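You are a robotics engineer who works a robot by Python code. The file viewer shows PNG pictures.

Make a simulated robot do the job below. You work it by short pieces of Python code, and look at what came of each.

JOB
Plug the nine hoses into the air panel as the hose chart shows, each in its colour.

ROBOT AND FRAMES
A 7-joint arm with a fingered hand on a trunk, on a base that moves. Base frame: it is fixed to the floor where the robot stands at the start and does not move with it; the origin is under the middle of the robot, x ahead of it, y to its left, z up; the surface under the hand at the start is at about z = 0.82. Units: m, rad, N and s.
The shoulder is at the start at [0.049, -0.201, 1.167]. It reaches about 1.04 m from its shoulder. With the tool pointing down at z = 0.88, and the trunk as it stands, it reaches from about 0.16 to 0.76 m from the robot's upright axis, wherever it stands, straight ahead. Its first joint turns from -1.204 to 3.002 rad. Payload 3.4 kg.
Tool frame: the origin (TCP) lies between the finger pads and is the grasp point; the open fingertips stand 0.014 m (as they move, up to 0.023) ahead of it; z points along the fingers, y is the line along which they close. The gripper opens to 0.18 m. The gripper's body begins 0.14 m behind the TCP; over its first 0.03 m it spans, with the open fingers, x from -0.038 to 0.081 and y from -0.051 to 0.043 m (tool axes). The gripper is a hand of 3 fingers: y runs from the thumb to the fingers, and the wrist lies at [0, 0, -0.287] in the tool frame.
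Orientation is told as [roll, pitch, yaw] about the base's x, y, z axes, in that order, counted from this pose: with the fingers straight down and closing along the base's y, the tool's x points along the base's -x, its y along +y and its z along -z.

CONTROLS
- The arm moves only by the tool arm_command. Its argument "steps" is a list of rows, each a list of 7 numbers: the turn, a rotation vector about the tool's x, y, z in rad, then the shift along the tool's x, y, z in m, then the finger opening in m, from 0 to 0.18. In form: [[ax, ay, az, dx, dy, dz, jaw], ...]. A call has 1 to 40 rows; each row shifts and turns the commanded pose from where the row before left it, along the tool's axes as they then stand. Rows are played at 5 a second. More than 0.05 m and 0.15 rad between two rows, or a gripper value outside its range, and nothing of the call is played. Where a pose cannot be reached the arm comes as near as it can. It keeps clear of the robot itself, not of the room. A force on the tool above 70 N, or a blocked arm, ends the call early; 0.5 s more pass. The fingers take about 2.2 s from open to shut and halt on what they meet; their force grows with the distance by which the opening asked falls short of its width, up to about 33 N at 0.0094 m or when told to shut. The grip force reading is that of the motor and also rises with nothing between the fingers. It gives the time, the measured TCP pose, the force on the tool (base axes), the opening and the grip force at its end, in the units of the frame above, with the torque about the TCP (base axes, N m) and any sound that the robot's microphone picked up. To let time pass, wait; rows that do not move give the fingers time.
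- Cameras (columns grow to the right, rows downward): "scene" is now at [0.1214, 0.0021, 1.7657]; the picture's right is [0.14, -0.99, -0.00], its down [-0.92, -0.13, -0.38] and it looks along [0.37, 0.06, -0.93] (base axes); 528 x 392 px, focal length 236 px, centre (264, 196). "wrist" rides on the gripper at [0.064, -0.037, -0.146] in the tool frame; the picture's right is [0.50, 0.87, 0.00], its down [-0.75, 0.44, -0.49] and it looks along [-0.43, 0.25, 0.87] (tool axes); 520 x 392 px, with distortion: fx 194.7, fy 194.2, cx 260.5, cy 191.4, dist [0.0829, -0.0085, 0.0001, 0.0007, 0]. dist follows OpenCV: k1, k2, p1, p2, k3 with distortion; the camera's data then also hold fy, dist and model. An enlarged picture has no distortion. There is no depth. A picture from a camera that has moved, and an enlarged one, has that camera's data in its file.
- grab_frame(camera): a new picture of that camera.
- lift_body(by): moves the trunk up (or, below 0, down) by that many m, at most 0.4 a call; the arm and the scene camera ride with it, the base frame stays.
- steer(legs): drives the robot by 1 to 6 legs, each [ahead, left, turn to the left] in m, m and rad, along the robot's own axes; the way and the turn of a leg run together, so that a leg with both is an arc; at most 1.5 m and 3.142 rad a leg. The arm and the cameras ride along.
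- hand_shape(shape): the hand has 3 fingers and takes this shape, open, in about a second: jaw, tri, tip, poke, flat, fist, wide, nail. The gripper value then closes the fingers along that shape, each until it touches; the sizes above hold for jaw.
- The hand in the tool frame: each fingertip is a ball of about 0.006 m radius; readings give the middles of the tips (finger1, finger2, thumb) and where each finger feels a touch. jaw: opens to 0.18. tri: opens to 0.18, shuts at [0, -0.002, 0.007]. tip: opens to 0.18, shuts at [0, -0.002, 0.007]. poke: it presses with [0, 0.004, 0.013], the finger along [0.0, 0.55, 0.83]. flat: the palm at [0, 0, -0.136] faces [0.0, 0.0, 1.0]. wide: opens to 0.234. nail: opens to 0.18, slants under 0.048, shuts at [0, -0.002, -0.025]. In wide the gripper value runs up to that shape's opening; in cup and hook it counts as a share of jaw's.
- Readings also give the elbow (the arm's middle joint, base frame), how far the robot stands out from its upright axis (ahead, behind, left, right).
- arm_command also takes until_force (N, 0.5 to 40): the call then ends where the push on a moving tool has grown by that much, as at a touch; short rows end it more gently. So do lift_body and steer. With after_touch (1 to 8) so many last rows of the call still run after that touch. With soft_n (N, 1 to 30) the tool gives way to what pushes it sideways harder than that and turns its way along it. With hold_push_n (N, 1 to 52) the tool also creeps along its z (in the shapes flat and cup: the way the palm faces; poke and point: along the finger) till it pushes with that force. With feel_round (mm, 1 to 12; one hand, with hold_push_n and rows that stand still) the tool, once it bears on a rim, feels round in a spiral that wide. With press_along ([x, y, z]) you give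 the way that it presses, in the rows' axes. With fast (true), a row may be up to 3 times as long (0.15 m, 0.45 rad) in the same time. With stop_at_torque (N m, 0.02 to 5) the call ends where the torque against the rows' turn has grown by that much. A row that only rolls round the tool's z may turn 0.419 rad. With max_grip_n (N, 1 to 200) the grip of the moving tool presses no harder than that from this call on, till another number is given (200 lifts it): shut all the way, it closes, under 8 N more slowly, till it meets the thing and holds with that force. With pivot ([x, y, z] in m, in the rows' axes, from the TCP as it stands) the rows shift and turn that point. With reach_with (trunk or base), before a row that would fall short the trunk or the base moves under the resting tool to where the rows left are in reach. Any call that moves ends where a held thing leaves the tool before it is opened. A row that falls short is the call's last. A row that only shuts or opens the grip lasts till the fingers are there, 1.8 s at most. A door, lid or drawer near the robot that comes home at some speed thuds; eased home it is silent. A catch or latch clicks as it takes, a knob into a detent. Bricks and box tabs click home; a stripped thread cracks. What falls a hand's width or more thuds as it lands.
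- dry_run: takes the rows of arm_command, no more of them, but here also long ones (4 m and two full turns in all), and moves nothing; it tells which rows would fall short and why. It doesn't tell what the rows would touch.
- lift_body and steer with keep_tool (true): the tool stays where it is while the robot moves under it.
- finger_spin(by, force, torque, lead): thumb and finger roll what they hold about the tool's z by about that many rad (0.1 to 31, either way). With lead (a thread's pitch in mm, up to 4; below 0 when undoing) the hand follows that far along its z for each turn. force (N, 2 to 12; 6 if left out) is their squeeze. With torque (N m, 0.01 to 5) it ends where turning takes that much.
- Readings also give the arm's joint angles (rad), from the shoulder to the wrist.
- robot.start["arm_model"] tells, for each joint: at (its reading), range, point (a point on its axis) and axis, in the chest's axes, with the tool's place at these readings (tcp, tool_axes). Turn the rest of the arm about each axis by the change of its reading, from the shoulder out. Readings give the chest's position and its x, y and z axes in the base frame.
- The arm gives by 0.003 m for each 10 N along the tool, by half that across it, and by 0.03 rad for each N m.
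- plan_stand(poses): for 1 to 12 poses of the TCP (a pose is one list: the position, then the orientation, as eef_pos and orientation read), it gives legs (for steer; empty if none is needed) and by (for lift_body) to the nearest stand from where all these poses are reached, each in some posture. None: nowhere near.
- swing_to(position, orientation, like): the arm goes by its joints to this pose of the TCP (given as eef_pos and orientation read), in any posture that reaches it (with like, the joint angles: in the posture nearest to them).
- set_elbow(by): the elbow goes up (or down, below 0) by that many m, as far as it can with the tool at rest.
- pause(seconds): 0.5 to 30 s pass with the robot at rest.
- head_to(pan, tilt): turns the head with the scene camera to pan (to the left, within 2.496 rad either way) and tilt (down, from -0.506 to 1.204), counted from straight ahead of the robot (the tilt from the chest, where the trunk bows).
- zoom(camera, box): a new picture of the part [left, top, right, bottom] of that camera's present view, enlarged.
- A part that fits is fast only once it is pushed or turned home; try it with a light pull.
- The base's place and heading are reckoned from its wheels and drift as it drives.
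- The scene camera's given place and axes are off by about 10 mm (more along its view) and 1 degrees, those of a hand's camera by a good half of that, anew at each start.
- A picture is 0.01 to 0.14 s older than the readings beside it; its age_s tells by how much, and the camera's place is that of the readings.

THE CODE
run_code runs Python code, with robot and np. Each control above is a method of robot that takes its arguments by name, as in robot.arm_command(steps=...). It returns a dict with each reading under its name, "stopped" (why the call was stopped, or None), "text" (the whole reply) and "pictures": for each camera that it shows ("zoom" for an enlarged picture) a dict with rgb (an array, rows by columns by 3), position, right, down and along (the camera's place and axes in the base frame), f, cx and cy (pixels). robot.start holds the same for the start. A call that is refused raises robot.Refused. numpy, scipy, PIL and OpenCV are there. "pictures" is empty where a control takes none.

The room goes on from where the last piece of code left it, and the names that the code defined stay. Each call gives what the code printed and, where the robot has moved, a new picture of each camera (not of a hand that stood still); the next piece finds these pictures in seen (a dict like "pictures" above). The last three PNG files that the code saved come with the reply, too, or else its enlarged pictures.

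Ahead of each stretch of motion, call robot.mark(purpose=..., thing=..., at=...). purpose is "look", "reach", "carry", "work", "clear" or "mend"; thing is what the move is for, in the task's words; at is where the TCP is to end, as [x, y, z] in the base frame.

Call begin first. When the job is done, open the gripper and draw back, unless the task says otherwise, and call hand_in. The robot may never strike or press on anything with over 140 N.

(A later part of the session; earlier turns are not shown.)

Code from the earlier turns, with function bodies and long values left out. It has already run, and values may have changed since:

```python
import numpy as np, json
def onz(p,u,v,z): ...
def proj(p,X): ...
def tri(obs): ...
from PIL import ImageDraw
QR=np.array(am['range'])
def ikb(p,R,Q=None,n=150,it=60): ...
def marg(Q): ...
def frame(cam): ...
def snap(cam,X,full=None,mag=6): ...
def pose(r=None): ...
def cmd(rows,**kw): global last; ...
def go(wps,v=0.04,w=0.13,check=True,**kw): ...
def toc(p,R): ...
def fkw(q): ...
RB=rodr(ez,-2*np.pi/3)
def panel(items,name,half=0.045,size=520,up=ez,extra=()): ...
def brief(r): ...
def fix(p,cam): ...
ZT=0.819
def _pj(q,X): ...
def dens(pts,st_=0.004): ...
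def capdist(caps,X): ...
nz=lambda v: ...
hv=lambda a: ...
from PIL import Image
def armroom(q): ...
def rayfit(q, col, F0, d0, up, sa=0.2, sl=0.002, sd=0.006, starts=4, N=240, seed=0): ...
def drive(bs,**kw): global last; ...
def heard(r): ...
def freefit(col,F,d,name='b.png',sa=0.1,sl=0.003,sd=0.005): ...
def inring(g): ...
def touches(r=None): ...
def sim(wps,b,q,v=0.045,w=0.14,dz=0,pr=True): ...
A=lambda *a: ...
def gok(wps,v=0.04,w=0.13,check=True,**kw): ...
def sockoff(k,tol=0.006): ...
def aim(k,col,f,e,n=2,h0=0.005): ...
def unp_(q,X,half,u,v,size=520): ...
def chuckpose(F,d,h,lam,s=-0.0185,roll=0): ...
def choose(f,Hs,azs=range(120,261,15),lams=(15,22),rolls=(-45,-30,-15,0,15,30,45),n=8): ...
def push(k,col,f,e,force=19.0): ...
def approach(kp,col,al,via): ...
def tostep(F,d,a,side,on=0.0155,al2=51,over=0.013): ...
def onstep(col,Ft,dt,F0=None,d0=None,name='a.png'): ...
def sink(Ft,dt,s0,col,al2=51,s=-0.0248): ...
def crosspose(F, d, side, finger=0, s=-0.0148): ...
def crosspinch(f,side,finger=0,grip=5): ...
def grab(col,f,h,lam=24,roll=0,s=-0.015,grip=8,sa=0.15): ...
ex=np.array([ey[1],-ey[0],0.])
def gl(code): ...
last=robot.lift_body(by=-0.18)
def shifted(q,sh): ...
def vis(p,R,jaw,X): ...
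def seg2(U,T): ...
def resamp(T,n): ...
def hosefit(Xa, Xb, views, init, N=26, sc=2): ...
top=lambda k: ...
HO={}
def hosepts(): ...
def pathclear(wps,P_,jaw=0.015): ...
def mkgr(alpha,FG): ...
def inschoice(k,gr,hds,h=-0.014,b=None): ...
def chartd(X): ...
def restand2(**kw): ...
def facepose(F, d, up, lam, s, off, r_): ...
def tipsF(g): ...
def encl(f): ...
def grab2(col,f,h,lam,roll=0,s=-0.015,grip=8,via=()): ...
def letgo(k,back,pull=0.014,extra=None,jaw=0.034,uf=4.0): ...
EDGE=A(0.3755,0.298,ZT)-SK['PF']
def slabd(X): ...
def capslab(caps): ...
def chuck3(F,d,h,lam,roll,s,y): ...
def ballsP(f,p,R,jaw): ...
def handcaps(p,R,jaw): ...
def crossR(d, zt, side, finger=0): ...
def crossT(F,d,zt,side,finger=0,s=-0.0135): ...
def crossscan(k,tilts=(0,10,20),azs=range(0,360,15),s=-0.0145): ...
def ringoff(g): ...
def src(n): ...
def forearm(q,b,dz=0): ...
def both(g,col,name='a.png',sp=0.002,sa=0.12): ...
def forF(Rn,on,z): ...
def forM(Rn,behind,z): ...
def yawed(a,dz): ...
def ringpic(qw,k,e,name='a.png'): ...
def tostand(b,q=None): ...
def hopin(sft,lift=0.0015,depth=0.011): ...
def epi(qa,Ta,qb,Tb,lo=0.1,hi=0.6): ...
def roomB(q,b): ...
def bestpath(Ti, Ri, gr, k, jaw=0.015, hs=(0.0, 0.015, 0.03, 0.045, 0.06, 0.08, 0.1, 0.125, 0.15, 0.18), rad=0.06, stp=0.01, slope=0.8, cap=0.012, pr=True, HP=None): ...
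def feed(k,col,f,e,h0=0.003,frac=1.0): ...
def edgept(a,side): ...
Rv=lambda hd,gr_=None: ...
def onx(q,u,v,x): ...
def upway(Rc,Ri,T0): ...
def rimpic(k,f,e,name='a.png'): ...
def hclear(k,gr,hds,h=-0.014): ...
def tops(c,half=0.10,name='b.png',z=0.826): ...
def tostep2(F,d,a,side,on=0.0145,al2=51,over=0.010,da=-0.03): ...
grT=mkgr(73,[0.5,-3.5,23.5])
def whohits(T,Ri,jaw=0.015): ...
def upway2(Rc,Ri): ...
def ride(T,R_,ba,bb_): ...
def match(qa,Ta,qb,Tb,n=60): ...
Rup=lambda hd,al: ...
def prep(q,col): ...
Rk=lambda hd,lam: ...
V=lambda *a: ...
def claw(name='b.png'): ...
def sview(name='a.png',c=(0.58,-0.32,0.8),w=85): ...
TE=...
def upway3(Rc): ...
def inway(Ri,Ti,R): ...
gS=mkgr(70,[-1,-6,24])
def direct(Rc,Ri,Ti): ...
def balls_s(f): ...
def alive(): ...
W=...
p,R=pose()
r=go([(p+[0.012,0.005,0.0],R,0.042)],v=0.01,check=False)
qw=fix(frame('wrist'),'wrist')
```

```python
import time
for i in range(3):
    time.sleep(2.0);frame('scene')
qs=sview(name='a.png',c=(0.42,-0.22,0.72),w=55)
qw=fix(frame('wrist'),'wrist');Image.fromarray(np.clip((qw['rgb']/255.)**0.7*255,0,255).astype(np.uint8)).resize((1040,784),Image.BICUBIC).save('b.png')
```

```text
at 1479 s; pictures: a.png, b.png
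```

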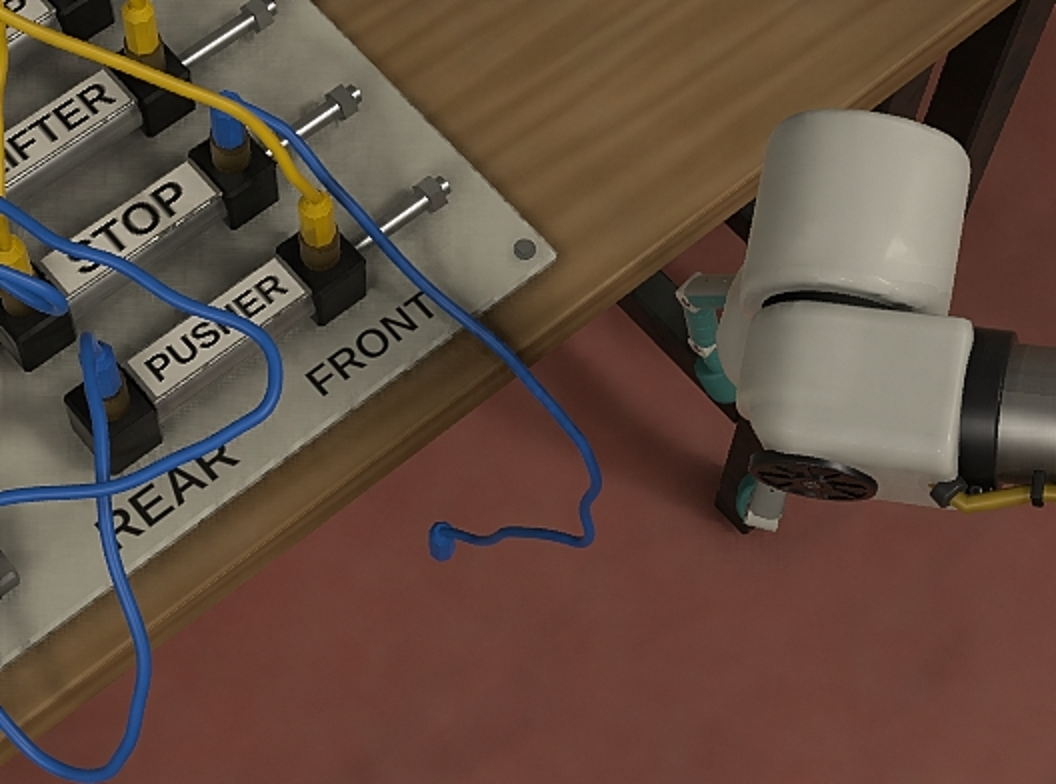

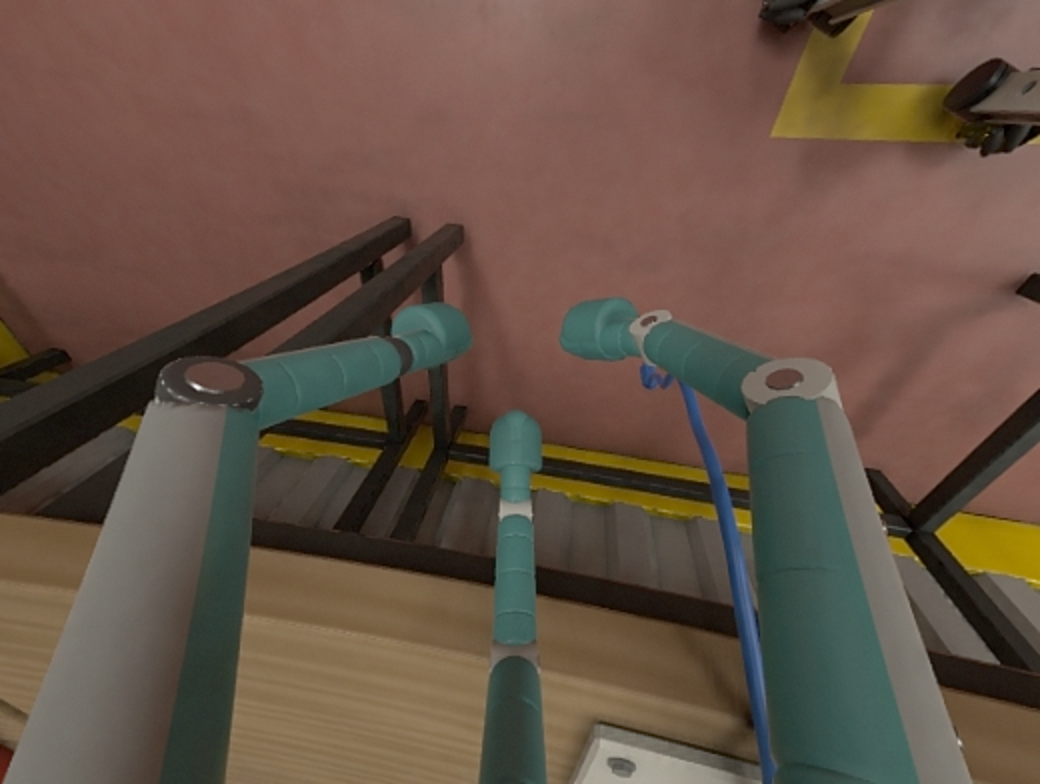

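```python
X,res=tri([(qs,441/2,542/2),(qw,648/2,376/2)]);print(X,res)
qz=fix(snap('wrist',X,mag=5),'wrist');qz2=fix(snap('scene',X,mag=6),'scene')
a=Image.fromarray(np.clip((qz['rgb']/255.)**0.6*255,0,255).astype(np.uint8));b_=Image.fromarray(np.clip((qz2['rgb']/255.)**0.8*255,0,255).astype(np.uint8))
im=Image.new('RGB',(1050,392));im.paste(a,(0,0));im.paste(b_,(522,0));im.save('a.png')
Ts=[(445,528),(465,537),(487,541),(505,533),(545,537),(583,544),(590,535),(585,512),(597,482),(585,445),(555,405),(515,362),(470,322),(420,283),(365,230)]
Tw=[(648,368),(660,378),(668,381),(678,365),(686,385),(695,425),(712,470),(728,540),(745,620),(760,700),(770,780)]
print(epi(qs,Ts,qw,Tw,0.8,1.5))
for u,v in Ts[:9]: print([onz(qs,u/2,v/2,z).round(3).tolist() for z in (0.6,0.66,0.72)])
```

```text
[ 0.43990443 -0.18133682  0.53002871] [np.float64(0.0007824575475605121), np.float64(0.0007824575475602333)]
[[[0.414, -0.164, 0.629]], [[0.404, -0.17, 0.628]], [[0.393, -0.176, 0.634], [0.405, -0.187, 0.594], [0.407, -0.189, 0.588], [0.409, -0.19, 0.582], [0.411, -0.192, 0.576], [0.413, -0.193, 0.571], [0.415, -0.195, 0.564]], [[0.386, -0.182, 0.652]], [[0.367, -0.194, 0.666], [0.374, -0.201, 0.642], [0.375, -0.202, 0.638], [0.377, -0.203, 0.634], [0.378, -0.205, 0.629], [0.379, -0.206, 0.625], [0.381, -0.207, 0.619], [0.382, -0.209, 0.614]], [[0.349, -0.204, 0.676], [0.35, -0.206, 0.672], [0.353, -0.208, 0.665]], [[0.348, -0.207, 0.689], [0.352, -0.211, 0.674], [0.359, -0.219, 0.65]], [[0.353, -0.205, 0.711]], [[0.349, -0.207, 0.753]], [[0.359, -0.204, 0.783]], [[0.376, -0.197, 0.808]], [[0.397, -0.189, 0.829]], [], [], []]
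[[0.424, -0.171, 0.6], [0.404, -0.156, 0.66], [0.385, -0.141, 0.72]]
[[0.413, -0.177, 0.6], [0.394, -0.161, 0.66], [0.375, -0.146, 0.72]]
[[0.404, -0.185, 0.6], [0.385, -0.169, 0.66], [0.367, -0.153, 0.72]]
[[0.402, -0.196, 0.6], [0.383, -0.18, 0.66], [0.365, -0.163, 0.72]]
[[0.386, -0.213, 0.6], [0.369, -0.196, 0.66], [0.351, -0.178, 0.72]]
[[0.371, -0.227, 0.6], [0.354, -0.209, 0.66], [0.337, -0.191, 0.72]]
[[0.373, -0.234, 0.6], [0.356, -0.215, 0.66], [0.339, -0.197, 0.72]]
[[0.385, -0.24, 0.6], [0.368, -0.221, 0.66], [0.35, -0.203, 0.72]]
[[0.395, -0.257, 0.6], [0.377, -0.237, 0.66], [0.359, -0.218, 0.72]]
at 1479 s; pictures: a.png
```

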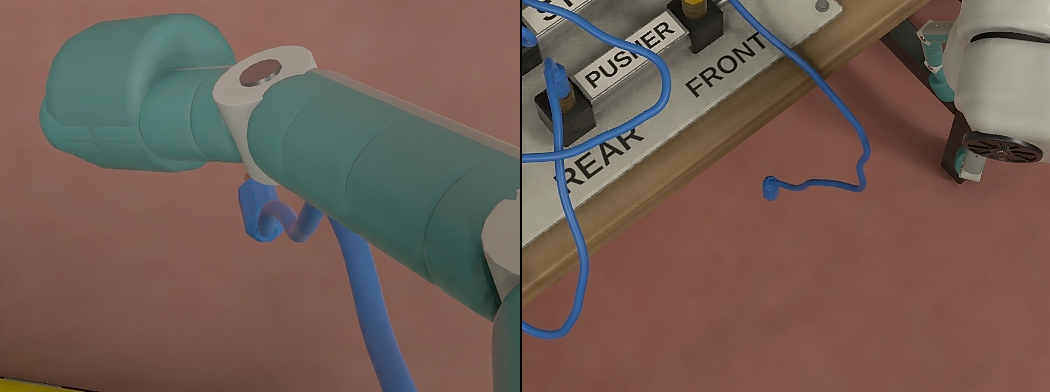

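```python
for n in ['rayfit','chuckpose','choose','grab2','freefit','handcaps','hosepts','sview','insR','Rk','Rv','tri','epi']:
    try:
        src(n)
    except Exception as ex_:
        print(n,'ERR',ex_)
print(gS,grT)
print(pose(),X)
r=robot.grab_frame(camera='scene');Image.fromarray(r['pictures']['scene']['rgb']).resize((1056,784),Image.BICUBIC).save('a.png')
r=robot.grab_frame(camera='wrist');Image.fromarray(r['pictures']['wrist']['rgb']).resize((1040,784),Image.BICUBIC).save('b.png')
```

```text
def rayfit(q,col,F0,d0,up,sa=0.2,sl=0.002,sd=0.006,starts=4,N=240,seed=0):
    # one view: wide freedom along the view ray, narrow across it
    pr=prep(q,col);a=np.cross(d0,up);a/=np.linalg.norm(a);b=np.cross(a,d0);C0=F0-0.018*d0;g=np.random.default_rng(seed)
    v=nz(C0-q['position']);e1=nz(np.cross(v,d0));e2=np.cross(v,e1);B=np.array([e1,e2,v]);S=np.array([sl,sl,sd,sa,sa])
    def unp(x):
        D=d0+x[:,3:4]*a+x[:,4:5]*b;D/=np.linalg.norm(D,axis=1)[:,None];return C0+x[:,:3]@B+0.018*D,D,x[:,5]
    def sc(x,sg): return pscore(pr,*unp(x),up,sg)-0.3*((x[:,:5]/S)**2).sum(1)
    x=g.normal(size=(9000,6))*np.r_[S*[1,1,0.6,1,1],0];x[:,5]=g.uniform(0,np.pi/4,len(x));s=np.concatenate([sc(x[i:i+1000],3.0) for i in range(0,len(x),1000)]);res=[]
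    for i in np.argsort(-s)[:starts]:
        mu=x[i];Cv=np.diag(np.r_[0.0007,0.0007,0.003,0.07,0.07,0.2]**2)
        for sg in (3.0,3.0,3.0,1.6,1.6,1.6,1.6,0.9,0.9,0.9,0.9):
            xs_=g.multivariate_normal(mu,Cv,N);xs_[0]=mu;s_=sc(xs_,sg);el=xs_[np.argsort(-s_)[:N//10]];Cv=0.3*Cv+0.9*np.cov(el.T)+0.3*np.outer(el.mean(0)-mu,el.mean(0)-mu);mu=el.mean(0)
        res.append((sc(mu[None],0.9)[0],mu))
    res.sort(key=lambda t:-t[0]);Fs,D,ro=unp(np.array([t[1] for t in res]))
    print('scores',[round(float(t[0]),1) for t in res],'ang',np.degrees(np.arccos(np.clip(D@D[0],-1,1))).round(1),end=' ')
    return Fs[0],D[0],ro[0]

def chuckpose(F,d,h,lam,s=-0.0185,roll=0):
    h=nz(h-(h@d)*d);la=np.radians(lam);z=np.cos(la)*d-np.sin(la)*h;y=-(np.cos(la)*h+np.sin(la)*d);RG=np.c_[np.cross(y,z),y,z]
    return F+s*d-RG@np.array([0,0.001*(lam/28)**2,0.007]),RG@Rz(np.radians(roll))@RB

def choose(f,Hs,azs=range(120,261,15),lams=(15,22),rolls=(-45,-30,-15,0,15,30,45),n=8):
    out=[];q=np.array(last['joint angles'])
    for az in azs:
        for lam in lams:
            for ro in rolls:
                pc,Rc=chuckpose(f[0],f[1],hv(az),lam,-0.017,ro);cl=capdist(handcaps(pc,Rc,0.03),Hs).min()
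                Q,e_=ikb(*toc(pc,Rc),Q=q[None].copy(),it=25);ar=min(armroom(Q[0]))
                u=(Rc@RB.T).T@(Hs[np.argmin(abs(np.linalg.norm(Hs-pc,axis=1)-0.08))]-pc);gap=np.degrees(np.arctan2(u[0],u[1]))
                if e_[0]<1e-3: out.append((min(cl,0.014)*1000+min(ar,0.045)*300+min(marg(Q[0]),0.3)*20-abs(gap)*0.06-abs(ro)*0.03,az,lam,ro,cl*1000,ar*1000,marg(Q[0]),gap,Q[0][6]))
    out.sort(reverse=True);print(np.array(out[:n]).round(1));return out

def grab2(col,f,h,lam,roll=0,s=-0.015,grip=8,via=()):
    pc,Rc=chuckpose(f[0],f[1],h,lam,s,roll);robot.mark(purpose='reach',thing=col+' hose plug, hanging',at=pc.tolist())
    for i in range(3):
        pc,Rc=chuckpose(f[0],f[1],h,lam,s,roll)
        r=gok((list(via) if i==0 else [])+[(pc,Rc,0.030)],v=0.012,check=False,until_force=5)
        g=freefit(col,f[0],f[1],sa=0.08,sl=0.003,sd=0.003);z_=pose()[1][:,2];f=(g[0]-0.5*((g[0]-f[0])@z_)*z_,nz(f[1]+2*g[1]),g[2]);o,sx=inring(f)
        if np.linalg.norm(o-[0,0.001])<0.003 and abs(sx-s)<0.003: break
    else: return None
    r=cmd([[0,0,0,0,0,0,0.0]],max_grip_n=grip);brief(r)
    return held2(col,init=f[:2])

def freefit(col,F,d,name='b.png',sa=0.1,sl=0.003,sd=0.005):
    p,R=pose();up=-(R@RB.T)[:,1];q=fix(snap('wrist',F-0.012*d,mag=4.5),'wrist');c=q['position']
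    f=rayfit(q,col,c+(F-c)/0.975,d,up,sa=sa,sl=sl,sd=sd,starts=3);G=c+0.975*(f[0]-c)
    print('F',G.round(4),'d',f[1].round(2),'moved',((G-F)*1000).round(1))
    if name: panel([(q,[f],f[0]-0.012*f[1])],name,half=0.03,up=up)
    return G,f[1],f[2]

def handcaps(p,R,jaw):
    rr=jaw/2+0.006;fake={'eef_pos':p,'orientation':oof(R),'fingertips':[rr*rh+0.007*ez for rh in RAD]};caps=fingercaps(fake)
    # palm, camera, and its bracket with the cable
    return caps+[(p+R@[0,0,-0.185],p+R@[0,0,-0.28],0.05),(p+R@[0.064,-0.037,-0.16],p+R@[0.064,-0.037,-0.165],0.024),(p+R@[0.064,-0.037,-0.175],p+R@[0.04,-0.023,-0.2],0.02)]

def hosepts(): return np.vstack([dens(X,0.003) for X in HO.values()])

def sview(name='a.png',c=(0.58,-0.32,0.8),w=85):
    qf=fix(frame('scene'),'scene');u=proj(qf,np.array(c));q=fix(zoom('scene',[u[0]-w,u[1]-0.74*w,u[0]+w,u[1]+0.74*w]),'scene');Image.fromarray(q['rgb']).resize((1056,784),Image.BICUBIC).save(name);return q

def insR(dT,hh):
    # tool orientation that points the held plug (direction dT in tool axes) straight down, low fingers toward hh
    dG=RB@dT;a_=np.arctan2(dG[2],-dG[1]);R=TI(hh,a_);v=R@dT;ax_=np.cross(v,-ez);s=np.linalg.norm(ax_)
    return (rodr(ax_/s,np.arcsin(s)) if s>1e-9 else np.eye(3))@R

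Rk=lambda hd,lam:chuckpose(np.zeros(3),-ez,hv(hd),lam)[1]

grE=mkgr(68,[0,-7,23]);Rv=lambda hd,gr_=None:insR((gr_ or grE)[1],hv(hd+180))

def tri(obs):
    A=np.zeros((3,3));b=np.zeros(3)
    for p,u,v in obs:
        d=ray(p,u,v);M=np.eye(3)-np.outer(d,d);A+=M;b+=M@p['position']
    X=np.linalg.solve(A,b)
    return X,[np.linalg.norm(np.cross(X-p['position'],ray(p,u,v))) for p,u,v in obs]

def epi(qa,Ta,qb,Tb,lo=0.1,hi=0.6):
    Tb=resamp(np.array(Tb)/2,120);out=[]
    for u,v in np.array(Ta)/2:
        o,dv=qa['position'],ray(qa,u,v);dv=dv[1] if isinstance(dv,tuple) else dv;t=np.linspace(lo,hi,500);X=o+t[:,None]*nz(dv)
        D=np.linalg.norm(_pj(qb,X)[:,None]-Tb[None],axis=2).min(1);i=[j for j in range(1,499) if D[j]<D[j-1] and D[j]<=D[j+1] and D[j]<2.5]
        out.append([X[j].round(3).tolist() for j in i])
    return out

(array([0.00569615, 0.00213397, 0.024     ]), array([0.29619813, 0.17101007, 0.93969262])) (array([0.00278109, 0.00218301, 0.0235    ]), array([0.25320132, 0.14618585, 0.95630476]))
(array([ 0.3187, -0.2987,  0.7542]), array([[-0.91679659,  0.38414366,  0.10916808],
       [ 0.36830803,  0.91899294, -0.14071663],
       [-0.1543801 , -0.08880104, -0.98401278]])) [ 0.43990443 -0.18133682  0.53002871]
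at 1479 s; pictures: a.png, b.png
```

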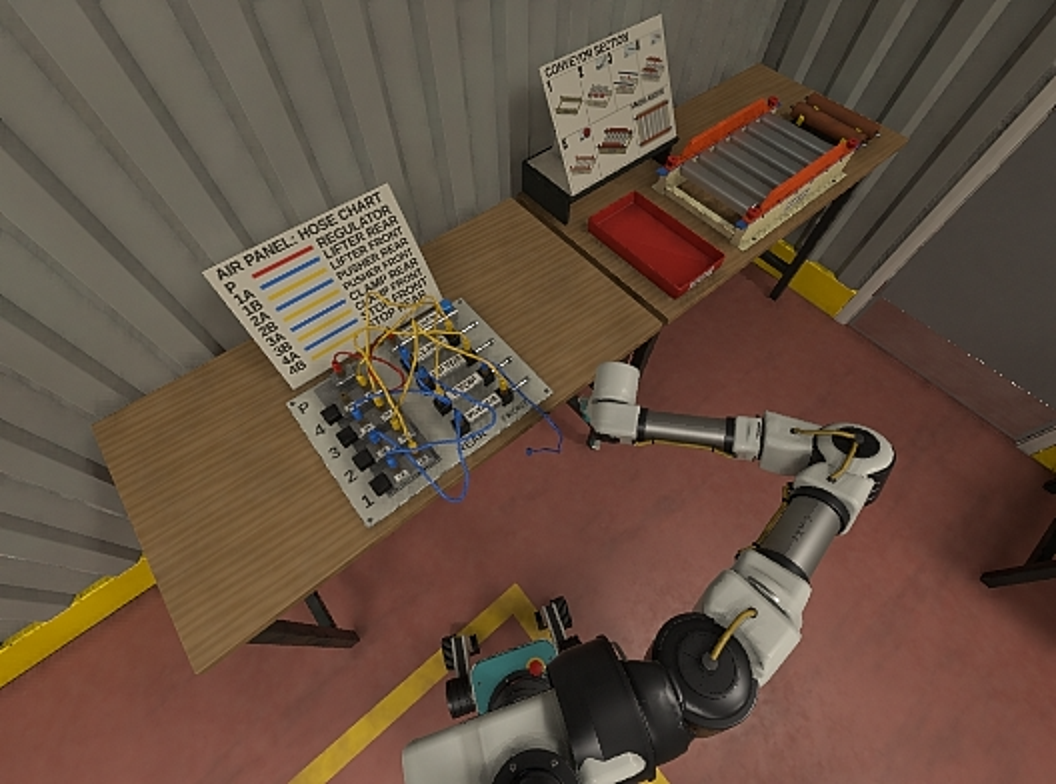

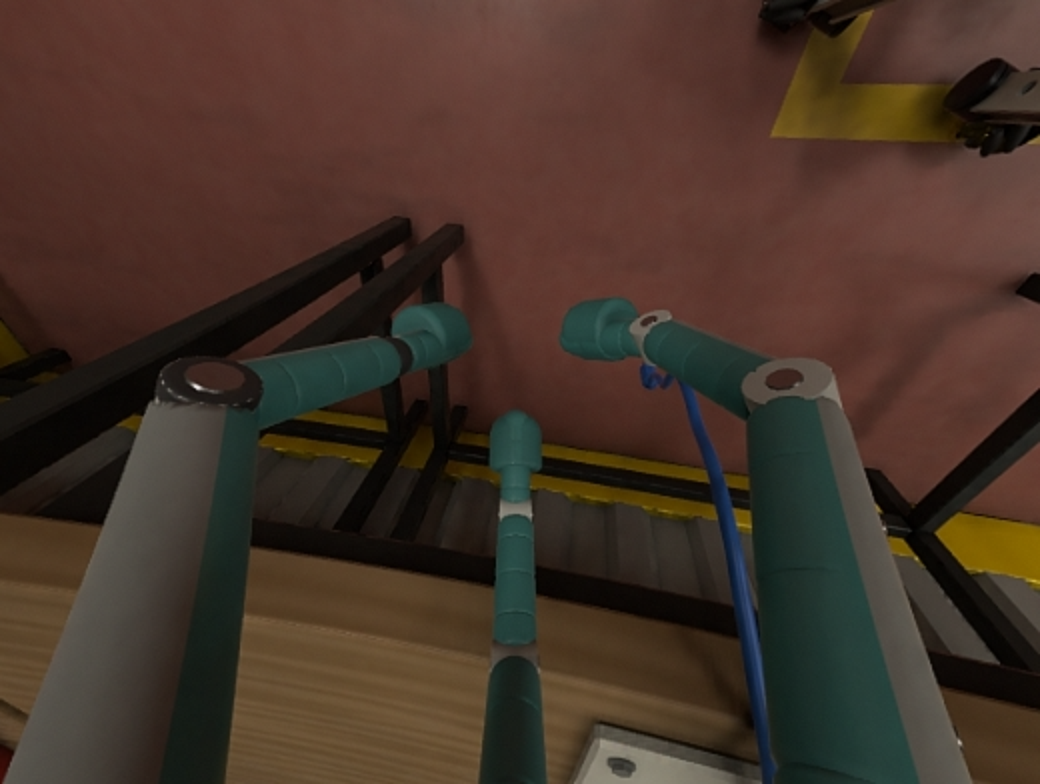

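```python
qs=fix(snap('scene',X+[-0.03,0,0.04],mag=6),'scene');qw=fix(snap('wrist',X,mag=6),'wrist')
Image.fromarray(qs['rgb']).resize((1056,784),Image.BICUBIC).save('a.png');Image.fromarray(qw['rgb']).resize((1040,784),Image.BICUBIC).save('b.png')
print(proj(qs,X)*2,proj(qw,X)*2,qs['position'],qw['position'])
print(TE.min(0),TE.max(0),EDGE,ZT)
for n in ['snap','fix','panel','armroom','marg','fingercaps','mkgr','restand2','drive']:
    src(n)
print(RB)
```

```text
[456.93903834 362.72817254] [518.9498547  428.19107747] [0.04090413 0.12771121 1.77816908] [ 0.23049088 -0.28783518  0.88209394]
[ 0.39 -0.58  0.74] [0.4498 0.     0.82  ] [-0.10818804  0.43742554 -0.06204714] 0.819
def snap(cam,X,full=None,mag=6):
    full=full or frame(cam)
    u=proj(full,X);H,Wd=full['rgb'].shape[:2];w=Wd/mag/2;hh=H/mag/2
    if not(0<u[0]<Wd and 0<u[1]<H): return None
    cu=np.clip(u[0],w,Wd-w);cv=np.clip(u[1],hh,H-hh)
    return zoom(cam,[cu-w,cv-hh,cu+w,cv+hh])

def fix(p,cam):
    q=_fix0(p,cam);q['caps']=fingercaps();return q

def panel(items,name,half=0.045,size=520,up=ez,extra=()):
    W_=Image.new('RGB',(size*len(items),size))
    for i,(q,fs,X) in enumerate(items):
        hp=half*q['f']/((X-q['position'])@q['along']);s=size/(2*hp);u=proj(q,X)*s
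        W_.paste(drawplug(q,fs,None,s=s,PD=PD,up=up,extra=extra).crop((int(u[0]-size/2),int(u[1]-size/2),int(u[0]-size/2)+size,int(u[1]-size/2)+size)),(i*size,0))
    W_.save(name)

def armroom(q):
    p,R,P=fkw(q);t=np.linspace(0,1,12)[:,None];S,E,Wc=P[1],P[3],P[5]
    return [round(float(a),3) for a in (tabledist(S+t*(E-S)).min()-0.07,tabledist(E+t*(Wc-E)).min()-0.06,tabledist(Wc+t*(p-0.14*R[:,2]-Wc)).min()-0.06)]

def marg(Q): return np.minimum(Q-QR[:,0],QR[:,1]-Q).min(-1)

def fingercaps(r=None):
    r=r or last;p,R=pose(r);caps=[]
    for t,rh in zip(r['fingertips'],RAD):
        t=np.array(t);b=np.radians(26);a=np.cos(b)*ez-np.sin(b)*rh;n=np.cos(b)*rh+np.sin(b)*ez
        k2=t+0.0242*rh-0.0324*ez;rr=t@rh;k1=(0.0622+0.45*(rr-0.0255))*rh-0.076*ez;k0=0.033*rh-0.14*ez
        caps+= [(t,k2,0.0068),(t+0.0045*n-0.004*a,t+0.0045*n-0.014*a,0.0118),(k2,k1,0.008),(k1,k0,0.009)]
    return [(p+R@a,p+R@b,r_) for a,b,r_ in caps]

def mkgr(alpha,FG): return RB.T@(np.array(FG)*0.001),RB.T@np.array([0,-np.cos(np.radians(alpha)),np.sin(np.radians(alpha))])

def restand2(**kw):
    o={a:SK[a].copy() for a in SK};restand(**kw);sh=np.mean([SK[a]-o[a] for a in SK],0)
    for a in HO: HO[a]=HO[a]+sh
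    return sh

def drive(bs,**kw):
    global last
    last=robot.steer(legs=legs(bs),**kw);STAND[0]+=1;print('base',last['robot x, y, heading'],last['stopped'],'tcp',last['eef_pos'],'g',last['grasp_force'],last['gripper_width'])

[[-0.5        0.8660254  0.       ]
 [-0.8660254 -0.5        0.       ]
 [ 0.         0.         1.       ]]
at 1479 s; pictures: a.png, b.png
```

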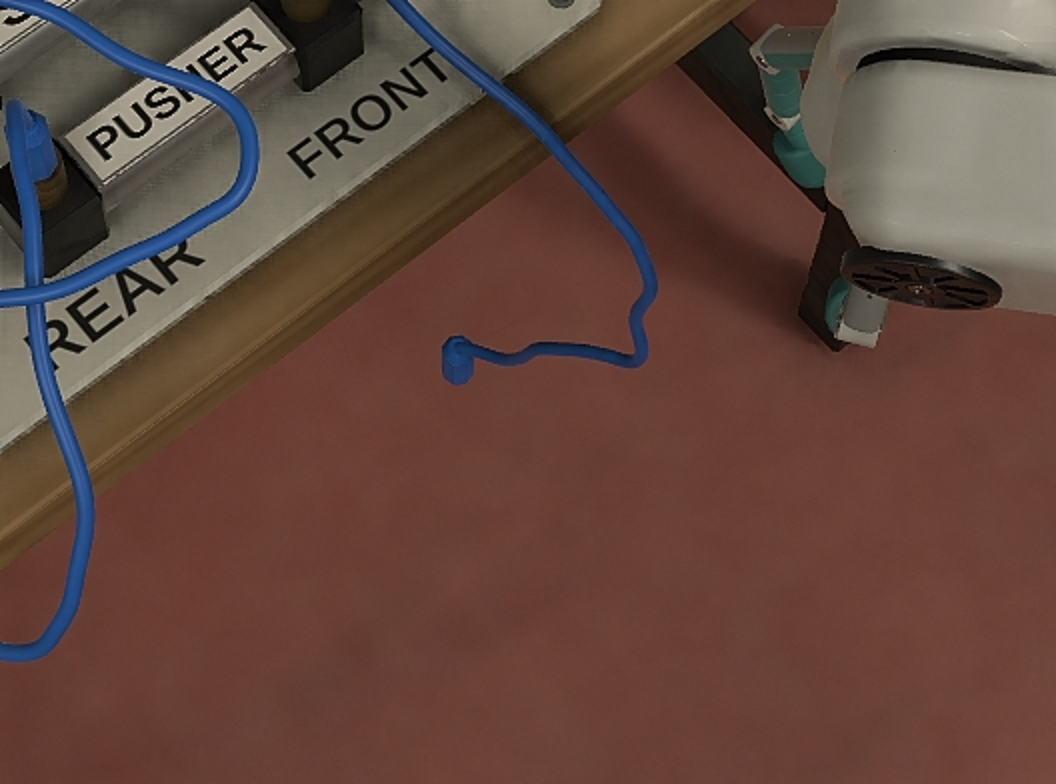

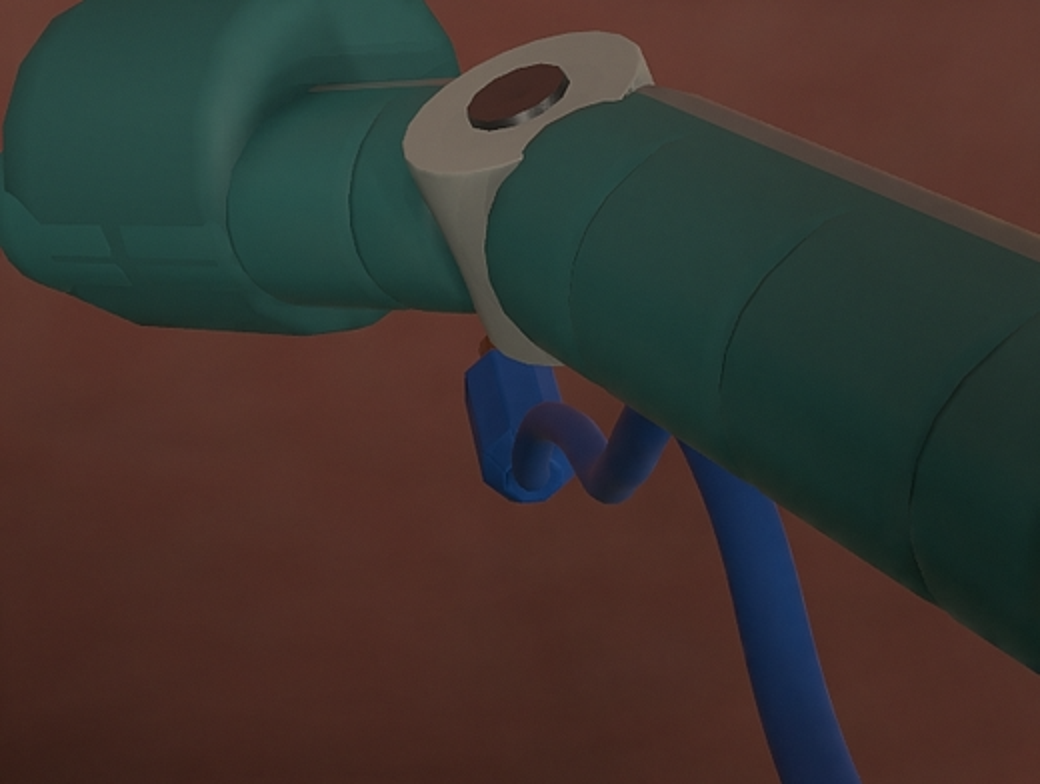

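```python
Tp,e1=tri([(qs,457/2,344/2),(qw,530/2,480/2)]);Fp,e2=tri([(qs,458/2,377/2),(qw,510/2,372/2)])
print(Tp,e1,Fp,e2,nz(Fp-Tp),np.linalg.norm(Fp-Tp))
Ta=[(470,347),(490,355),(510,360),(525,354),(540,349),(570,350),(600,355),(638,360),(638,315),(650,285),(630,235),(595,190),(560,150)]
Tb=[(530,478),(528,440),(540,414),(560,413),(585,445),(608,490),(630,450),(655,410),(670,385),(690,400),(715,460),(745,530),(770,630),(785,700),(815,784)]
for a_,o in zip(Ta,epi(qs,Ta,qw,Tb,lo=0.9,hi=1.45)): print(a_,o)
f0=rayfit(qw,'blue',Fp,nz(Fp-Tp),ex,sa=0.25);print(f0)
f1=rayfit(qs,'blue',Fp,nz(Fp-Tp),ex,sa=0.25);print(f1)
panel([(qw,[f0],X),(qs,[f1],X)],'a.png',half=0.035,up=ex)
```

```text
[ 0.44069571 -0.18208485  0.54691624] [np.float64(0.001320286453876377), np.float64(0.0013202864538763136)] [ 0.43877742 -0.18147228  0.51361027] [np.float64(0.00015681037784517177), np.float64(0.00015681037784529836)] [-0.05749099  0.01835894 -0.99817721] 0.03336678968321019
(470, 347) [[0.412, -0.167, 0.625], [0.434, -0.185, 0.555]]
(490, 355) [[0.404, -0.172, 0.625], [0.424, -0.188, 0.56]]
(510, 360) [[0.396, -0.177, 0.628], [0.406, -0.185, 0.594], [0.409, -0.187, 0.587], [0.414, -0.192, 0.571]]
(525, 354) [[0.391, -0.18, 0.64], [0.401, -0.19, 0.606], [0.402, -0.191, 0.602], [0.408, -0.196, 0.582]]
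(540, 349) [[0.385, -0.184, 0.65], [0.396, -0.193, 0.616], [0.403, -0.199, 0.594]]
(570, 350) [[0.374, -0.191, 0.661], [0.383, -0.199, 0.633], [0.384, -0.201, 0.627], [0.385, -0.201, 0.625], [0.389, -0.205, 0.612]]
(600, 355) [[0.363, -0.198, 0.667], [0.369, -0.204, 0.648]]
(638, 360) [[0.35, -0.208, 0.673], [0.352, -0.21, 0.666]]
(638, 315) [[0.354, -0.206, 0.717]]
(650, 285) []
(630, 235) []
(595, 190) []
(560, 150) []
scores [-3.2, -3.2, -3.2, -4.9] ang [0.  0.1 0.1 8. ] (array([ 0.44618384, -0.17777503,  0.51107662]), array([ 0.17398396,  0.07267402, -0.98206317]), np.float64(0.27068571721154816))
scores [-2.4, -2.4, -2.4, -2.5] ang [0.  0.  0.2 0.2] (array([ 0.44446953, -0.18576371,  0.51189398]), array([ 0.18078141, -0.13193741, -0.97463357]), np.float64(0.8555330745803552))
at 1479 s; pictures: a.png
```

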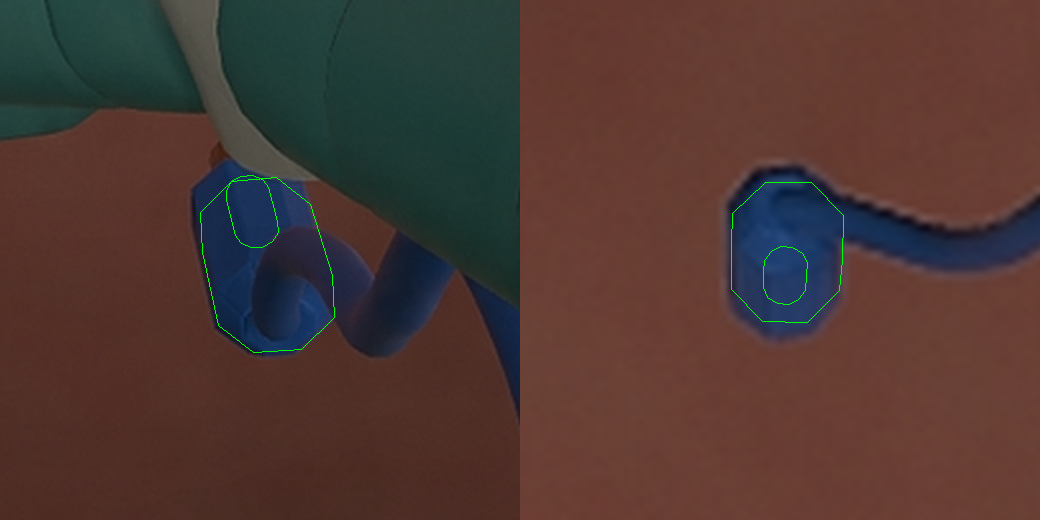

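```python
Hh=dens(np.array([[0.4385,-0.183,0.551],[0.434,-0.185,0.556],[0.424,-0.188,0.561],[0.414,-0.192,0.572],[0.408,-0.196,0.583],[0.403,-0.199,0.594],[0.385,-0.202,0.622],[0.369,-0.204,0.648],[0.352,-0.21,0.668],[0.354,-0.206,0.715],[0.349,-0.207,0.753],[0.359,-0.204,0.783],[0.376,-0.197,0.808],[0.397,-0.189,0.829],[0.43,-0.18,0.85]]),0.003)
d_=nz(np.array([-0.03,0.02,-1]));F_=(Tp+Fp)/2+0.0165*d_;f=(F_,d_,0)
q=np.array(last['joint angles']);print(QR.T,last['elbow'] if 'elbow' in last else [k for k in last])
HPo=hosepts()
for az in (110,120,130,140,150,160):
  for lam in (22,28,34):
    for ro in (-30,-15,0,15,30):
        pc,Rc=chuckpose(F_,d_,hv(az),lam,-0.0185,ro);caps=handcaps(pc,Rc,0.03)
        Q,e_=ikb(*toc(pc,Rc),Q=q[None].copy(),it=30);_,_,P=fkw(Q[0])
        fa=[(P[3],P[5],0.05),(P[5],pc-0.2*Rc[:,2],0.06)]
        cl=capdist(caps,Hh).min()-0.003
        if cl>0.002: print(az,lam,ro,'hose',int(cl*1000),'table',int(capdist(caps,TE).min()*1000),'arm',armroom(Q[0]),'fa-hose',int(capdist(fa,Hh).min()*1000),'others',int(capdist(caps+fa,HPo).min()*1000),'marg',marg(Q[0]).round(2),Q[0].round(2))
for k in ('1A','2A'): print(k,HO[k][np.argmin(HO[k][:,0])])
```

```text
[[-1.15192 -0.40143 -2.56563  0.03491 -2.86234 -2.00713 -3.00197]
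 [ 2.96706  2.56563  2.56563  2.51327  2.86234  2.00713  3.00197]] [-0.0411, -0.3867, 1.1326]
110 22 -30 hose 6 table -45 arm [0.223, -0.06, -0.06] fa-hose 32 others 78 marg 0.62 [ 1.18  0.5  -1.95  1.5   0.8  -1.2  -0.36]
110 22 15 hose 2 table -45 arm [0.223, -0.06, -0.06] fa-hose 33 others 78 marg 0.73 [ 1.11  0.51 -1.83  1.49  0.75 -1.25  0.37]
110 22 30 hose 8 table -45 arm [0.223, -0.06, -0.06] fa-hose 33 others 78 marg 0.73 [ 1.08  0.51 -1.79  1.49  0.73 -1.27  0.61]
110 28 -30 hose 4 table -42 arm [0.214, -0.06, -0.06] fa-hose 53 others 81 marg 0.59 [ 1.16  0.46 -1.98  1.5   0.7  -1.27 -0.28]
110 28 15 hose 5 table -42 arm [0.215, -0.06, -0.06] fa-hose 54 others 83 marg 0.68 [ 1.08  0.48 -1.85  1.49  0.64 -1.32  0.44]
110 28 30 hose 9 table -42 arm [0.216, -0.06, -0.06] fa-hose 55 others 83 marg 0.67 [ 1.05  0.48 -1.81  1.48  0.62 -1.34  0.68]
110 34 15 hose 5 table -33 arm [0.207, -0.06, -0.06] fa-hose 74 others 96 marg 0.61 [ 1.05  0.44 -1.88  1.47  0.54 -1.39  0.51]
110 34 30 hose 8 table -33 arm [0.209, -0.06, -0.06] fa-hose 74 others 97 marg 0.6 [ 1.02  0.44 -1.83  1.46  0.51 -1.41  0.74]
120 22 -30 hose 8 table -47 arm [0.234, -0.06, -0.06] fa-hose 32 others 86 marg 0.6 [ 1.18  0.54 -1.97  1.55  0.74 -1.14 -0.49]
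120 22 -15 hose 7 table -47 arm [0.234, -0.06, -0.06] fa-hose 32 others 86 marg 0.63 [ 1.16  0.55 -1.93  1.55  0.73 -1.16 -0.24]
120 22 30 hose 8 table -47 arm [0.236, -0.06, -0.06] fa-hose 33 others 85 marg 0.75 [ 1.08  0.56 -1.81  1.54  0.68 -1.21  0.48]
120 28 -30 hose 5 table -35 arm [0.227, -0.055, -0.06] fa-hose 53 others 93 marg 0.57 [ 1.16  0.52 -1.99  1.56  0.61 -1.21 -0.39]
120 28 15 hose 2 table -35 arm [0.23, -0.055, -0.06] fa-hose 53 others 97 marg 0.69 [ 1.08  0.54 -1.88  1.55  0.56 -1.25  0.33]
120 28 30 hose 9 table -35 arm [0.231, -0.055, -0.06] fa-hose 53 others 98 marg 0.74 [ 1.05  0.54 -1.83  1.55  0.54 -1.27  0.57]
120 34 -30 hose 3 table -19 arm [0.219, -0.041, -0.053] fa-hose 66 others 104 marg 0.54 [ 1.13  0.49 -2.03  1.55  0.5  -1.28 -0.3 ]
120 34 15 hose 5 table -19 arm [0.224, -0.041, -0.053] fa-hose 66 others 110 marg 0.67 [ 1.05  0.51 -1.9   1.54  0.44 -1.32  0.4 ]
120 34 30 hose 8 table -19 arm [0.226, -0.041, -0.053] fa-hose 66 others 111 marg 0.68 [ 1.01  0.51 -1.85  1.54  0.42 -1.33  0.64]
130 22 -15 hose 9 table -34 arm [0.246, -0.054, -0.06] fa-hose 30 others 92 marg 0.62 [ 1.16  0.59 -1.95  1.59  0.67 -1.09 -0.38]
130 22 0 hose 4 table -34 arm [0.247, -0.054, -0.06] fa-hose 30 others 92 marg 0.65 [ 1.14  0.6  -1.91  1.59  0.66 -1.1  -0.13]
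130 28 -30 hose 7 table -16 arm [0.242, -0.035, -0.053] fa-hose 39 others 102 marg 0.56 [ 1.15  0.58 -2.01  1.61  0.53 -1.13 -0.51]
130 28 -15 hose 6 table -16 arm [0.243, -0.035, -0.053] fa-hose 39 others 102 marg 0.6 [ 1.13  0.58 -1.97  1.6   0.52 -1.14 -0.27]
130 28 30 hose 9 table -16 arm [0.247, -0.035, -0.053] fa-hose 39 others 102 marg 0.72 [ 1.04  0.6  -1.85  1.6   0.48 -1.18  0.44]
130 34 -30 hose 4 table 2 arm [0.236, -0.018, -0.035] fa-hose 51 others 119 marg 0.53 [ 1.12  0.56 -2.04  1.6   0.39 -1.19 -0.41]
130 34 15 hose 4 table 2 arm [0.242, -0.018, -0.035] fa-hose 51 others 119 marg 0.65 [ 1.04  0.58 -1.91  1.6   0.35 -1.22  0.29]
130 34 30 hose 8 table 2 arm [0.245, -0.018, -0.035] fa-hose 51 others 119 marg 0.7 [ 1.    0.58 -1.86  1.59  0.33 -1.24  0.52]
140 22 0 hose 10 table -21 arm [0.259, -0.04, -0.057] fa-hose 17 others 99 marg 0.64 [ 1.14  0.64 -1.92  1.62  0.62 -1.02 -0.28]
140 28 -15 hose 8 table 0 arm [0.259, -0.018, -0.04] fa-hose 25 others 111 marg 0.59 [ 1.12  0.64 -1.98  1.64  0.45 -1.05 -0.41]
140 28 30 hose 2 table 0 arm [0.263, -0.018, -0.04] fa-hose 25 others 111 marg 0.7 [ 1.04  0.65 -1.87  1.63  0.42 -1.08  0.31]
140 34 -30 hose 5 table 21 arm [0.255, 0.003, -0.021] fa-hose 36 others 128 marg 0.52 [ 1.12  0.62 -2.05  1.64  0.3  -1.09 -0.53]
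140 34 -15 hose 6 table 21 arm [0.257, 0.003, -0.021] fa-hose 36 others 128 marg 0.56 [ 1.09  0.63 -2.    1.64  0.29 -1.1  -0.3 ]
140 34 30 hose 8 table 21 arm [0.264, 0.003, -0.021] fa-hose 36 others 128 marg 0.7 [ 0.99  0.65 -1.87  1.63  0.25 -1.12  0.4 ]
150 22 0 hose 3 table -11 arm [0.271, -0.029, -0.05] fa-hose 4 others 107 marg 0.64 [ 1.13  0.68 -1.93  1.63  0.59 -0.94 -0.45]
150 22 15 hose 5 table -11 arm [0.272, -0.029, -0.05] fa-hose 4 others 107 marg 0.67 [ 1.11  0.69 -1.9   1.63  0.59 -0.95 -0.2 ]
150 28 -15 hose 2 table 12 arm [0.274, -0.004, -0.03] fa-hose 9 others 121 marg 0.58 [ 1.12  0.69 -1.98  1.66  0.4  -0.94 -0.55]
150 28 0 hose 6 table 12 arm [0.276, -0.004, -0.03] fa-hose 9 others 121 marg 0.62 [ 1.09  0.7  -1.94  1.66  0.39 -0.95 -0.31]
150 34 -15 hose 8 table 35 arm [0.276, 0.019, -0.01] fa-hose 20 others 140 marg 0.57 [ 1.07  0.7  -2.    1.66  0.21 -0.97 -0.43]
150 34 30 hose 6 table 35 arm [0.284, 0.019, -0.01] fa-hose 20 others 140 marg 0.7 [ 0.98  0.71 -1.86  1.65  0.19 -1.    0.26]
160 34 -15 hose 7 table 43 arm [0.295, 0.032, -0.002] fa-hose 3 others 154 marg 0.58 [ 1.06  0.75 -1.99  1.66  0.15 -0.83 -0.57]
1A [ 0.3923916  -0.03012529  0.9513619 ]
2A [0.31841957 0.06423679 0.93197081]
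at 1479 s; pictures: none, as the robot has not moved
```

```python
qf=fix(frame('scene'),'scene');q2=fix(snap('scene',np.array([0.41,-0.12,0.82]),full=qf,mag=5),'scene')
im=Image.fromarray(q2['rgb']).resize((1056,784),Image.BICUBIC);dr=ImageDraw.Draw(im)
for u in _pj(q2,TE[::7])*2: dr.ellipse([u[0]-1,u[1]-1,u[0]+1,u[1]+1],fill='lime')
for u in _pj(q2,Hh[::3])*2: dr.ellipse([u[0]-1,u[1]-1,u[0]+1,u[1]+1],fill='red')
im.save('a.png')
for az in (135,142,150,158):
  for lam in (32,36,40):
    for ro in (30,40,50,60):
        pc,Rc=chuckpose(F_,d_,hv(az),lam,-0.0185,ro);caps=handcaps(pc,Rc,0.03);RG=Rc@RB.T
        Q,e_=ikb(*toc(pc,Rc),Q=q[None].copy(),it=30);_,_,P=fkw(Q[0])
        fa=[(P[3],P[5],0.05),(P[5],pc-0.2*Rc[:,2],0.06)]
        cl=capdist(caps,Hh).min()-0.003;u=RG.T@(Hh[np.argmin(abs(np.linalg.norm(Hh-pc,axis=1)-0.08))]-pc)
        if cl>0.002: print(az,lam,ro,'hose',int(cl*1000),'gap',int(np.degrees(np.arctan2(u[0],u[1]))),'table',int(capdist(caps,TE).min()*1000),int(capdist(fa,TE).min()*1000),'fa-hose',int(capdist(fa,Hh).min()*1000),'marg',marg(Q[0]).round(2),Q[0].round(2))
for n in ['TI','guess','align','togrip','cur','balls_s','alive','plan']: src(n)
```

```text
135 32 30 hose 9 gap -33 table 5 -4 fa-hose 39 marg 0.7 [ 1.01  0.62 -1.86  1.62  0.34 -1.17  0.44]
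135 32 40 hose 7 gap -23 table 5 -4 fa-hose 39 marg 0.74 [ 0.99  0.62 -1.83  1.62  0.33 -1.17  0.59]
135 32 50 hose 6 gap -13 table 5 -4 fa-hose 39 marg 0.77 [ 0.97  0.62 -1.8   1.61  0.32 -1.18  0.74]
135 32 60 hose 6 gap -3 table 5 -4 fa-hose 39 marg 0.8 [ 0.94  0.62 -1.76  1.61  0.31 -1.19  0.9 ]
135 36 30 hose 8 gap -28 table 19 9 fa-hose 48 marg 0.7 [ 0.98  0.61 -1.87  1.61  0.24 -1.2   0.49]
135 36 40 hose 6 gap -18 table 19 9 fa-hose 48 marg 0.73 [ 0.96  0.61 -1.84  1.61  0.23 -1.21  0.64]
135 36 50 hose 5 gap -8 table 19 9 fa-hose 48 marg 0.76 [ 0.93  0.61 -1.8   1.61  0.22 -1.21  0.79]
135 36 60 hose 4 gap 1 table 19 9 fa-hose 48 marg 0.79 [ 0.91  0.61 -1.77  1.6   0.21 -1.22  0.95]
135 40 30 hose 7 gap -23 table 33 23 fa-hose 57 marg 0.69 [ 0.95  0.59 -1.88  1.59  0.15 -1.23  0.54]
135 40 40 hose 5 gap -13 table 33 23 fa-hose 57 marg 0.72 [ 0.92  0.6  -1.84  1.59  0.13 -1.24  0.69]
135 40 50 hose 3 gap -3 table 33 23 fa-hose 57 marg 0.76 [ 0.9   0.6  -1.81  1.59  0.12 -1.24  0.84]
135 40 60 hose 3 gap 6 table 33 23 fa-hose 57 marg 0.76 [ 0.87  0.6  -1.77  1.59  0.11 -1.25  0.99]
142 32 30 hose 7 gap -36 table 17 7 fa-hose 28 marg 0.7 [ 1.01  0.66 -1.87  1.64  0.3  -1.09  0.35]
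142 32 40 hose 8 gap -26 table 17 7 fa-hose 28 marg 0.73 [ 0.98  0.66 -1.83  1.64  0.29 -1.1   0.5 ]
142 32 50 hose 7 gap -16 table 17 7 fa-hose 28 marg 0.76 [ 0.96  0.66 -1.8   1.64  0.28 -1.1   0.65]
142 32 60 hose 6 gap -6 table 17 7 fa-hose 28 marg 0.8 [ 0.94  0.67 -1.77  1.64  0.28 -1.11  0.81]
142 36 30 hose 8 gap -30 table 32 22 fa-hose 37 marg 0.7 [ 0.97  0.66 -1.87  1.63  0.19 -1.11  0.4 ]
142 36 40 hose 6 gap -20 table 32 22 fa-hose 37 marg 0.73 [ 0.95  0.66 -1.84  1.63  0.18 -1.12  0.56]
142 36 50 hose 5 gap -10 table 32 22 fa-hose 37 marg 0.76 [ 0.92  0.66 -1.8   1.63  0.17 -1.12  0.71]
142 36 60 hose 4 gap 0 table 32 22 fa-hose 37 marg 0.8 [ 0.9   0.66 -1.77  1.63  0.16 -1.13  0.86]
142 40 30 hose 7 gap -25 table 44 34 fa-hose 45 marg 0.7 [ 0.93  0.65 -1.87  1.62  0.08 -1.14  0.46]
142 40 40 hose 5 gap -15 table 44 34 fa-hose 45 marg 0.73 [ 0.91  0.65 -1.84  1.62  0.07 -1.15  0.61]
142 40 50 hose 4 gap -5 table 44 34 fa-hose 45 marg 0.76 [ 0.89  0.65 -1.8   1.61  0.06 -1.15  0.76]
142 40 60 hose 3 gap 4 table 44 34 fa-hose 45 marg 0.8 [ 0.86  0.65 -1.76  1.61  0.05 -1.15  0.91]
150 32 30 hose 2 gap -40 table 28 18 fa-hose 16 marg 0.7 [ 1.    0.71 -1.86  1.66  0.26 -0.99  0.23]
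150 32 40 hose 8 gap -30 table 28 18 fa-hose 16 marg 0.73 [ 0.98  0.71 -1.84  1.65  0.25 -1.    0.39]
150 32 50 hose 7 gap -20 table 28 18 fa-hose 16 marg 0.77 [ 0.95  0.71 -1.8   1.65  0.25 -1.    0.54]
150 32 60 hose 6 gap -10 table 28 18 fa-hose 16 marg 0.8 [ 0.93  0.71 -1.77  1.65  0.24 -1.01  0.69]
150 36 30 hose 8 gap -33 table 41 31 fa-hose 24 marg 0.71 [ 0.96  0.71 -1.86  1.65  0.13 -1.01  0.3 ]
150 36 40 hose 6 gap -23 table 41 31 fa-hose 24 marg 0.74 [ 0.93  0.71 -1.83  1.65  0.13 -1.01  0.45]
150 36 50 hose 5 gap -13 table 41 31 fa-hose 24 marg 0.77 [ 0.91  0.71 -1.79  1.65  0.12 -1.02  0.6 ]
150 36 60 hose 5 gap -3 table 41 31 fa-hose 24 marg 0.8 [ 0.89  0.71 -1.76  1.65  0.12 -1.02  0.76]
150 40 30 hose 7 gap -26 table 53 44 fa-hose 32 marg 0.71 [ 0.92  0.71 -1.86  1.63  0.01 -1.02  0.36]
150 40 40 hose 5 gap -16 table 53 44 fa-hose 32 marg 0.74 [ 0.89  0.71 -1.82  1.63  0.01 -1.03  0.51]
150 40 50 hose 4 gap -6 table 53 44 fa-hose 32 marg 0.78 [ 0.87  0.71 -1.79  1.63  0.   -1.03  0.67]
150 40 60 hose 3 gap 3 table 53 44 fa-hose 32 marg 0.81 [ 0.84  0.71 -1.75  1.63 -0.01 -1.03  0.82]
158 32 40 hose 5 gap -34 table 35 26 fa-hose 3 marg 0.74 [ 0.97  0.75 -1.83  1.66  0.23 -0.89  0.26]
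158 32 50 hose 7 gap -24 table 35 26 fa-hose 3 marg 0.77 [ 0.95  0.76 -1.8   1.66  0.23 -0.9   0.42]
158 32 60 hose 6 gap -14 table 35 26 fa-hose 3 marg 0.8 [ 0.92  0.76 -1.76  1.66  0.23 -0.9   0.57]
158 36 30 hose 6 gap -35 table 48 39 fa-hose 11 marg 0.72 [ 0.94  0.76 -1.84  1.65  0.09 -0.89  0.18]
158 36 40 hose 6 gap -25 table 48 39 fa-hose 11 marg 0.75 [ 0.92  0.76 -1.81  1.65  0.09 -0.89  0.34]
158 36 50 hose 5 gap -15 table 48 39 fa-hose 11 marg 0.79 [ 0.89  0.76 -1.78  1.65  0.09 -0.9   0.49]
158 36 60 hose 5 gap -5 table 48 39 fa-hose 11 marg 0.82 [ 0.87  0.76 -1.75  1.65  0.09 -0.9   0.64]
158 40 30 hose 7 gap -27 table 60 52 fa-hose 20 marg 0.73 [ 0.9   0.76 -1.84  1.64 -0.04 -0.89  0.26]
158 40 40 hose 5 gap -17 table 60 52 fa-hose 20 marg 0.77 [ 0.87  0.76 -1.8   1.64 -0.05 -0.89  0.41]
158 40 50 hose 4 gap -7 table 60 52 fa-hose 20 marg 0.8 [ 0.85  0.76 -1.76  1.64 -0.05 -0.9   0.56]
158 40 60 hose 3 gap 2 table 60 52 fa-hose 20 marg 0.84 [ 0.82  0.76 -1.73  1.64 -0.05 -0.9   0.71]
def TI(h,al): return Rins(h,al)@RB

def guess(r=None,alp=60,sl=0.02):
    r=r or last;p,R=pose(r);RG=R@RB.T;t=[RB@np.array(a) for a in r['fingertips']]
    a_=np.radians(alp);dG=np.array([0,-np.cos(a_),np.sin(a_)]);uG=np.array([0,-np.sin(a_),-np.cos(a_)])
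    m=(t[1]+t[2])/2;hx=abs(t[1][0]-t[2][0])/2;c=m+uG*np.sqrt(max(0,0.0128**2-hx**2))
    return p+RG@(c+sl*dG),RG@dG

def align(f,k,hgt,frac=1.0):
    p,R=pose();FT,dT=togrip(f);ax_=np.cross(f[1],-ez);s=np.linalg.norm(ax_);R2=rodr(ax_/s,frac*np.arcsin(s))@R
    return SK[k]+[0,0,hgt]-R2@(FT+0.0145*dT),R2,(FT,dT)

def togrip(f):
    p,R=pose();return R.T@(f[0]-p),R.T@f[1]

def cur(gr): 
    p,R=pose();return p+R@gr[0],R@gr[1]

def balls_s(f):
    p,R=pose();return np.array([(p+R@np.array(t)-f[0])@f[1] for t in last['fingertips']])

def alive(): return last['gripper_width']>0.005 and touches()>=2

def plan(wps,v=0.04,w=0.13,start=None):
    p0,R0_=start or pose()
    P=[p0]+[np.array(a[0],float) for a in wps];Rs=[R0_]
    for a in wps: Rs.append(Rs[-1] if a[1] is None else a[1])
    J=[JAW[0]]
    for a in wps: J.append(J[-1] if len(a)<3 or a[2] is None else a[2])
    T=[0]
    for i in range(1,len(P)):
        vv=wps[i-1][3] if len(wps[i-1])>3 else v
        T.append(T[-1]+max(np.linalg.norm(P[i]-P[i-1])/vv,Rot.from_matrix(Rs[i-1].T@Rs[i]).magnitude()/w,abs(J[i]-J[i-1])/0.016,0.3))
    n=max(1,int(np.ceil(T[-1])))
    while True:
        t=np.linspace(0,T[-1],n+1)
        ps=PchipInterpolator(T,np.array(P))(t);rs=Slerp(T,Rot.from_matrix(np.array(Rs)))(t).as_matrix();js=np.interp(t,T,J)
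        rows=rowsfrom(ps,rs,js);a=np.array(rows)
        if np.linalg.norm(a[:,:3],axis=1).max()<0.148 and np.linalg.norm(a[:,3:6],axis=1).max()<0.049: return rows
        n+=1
at 1479 s; pictures: a.png
```

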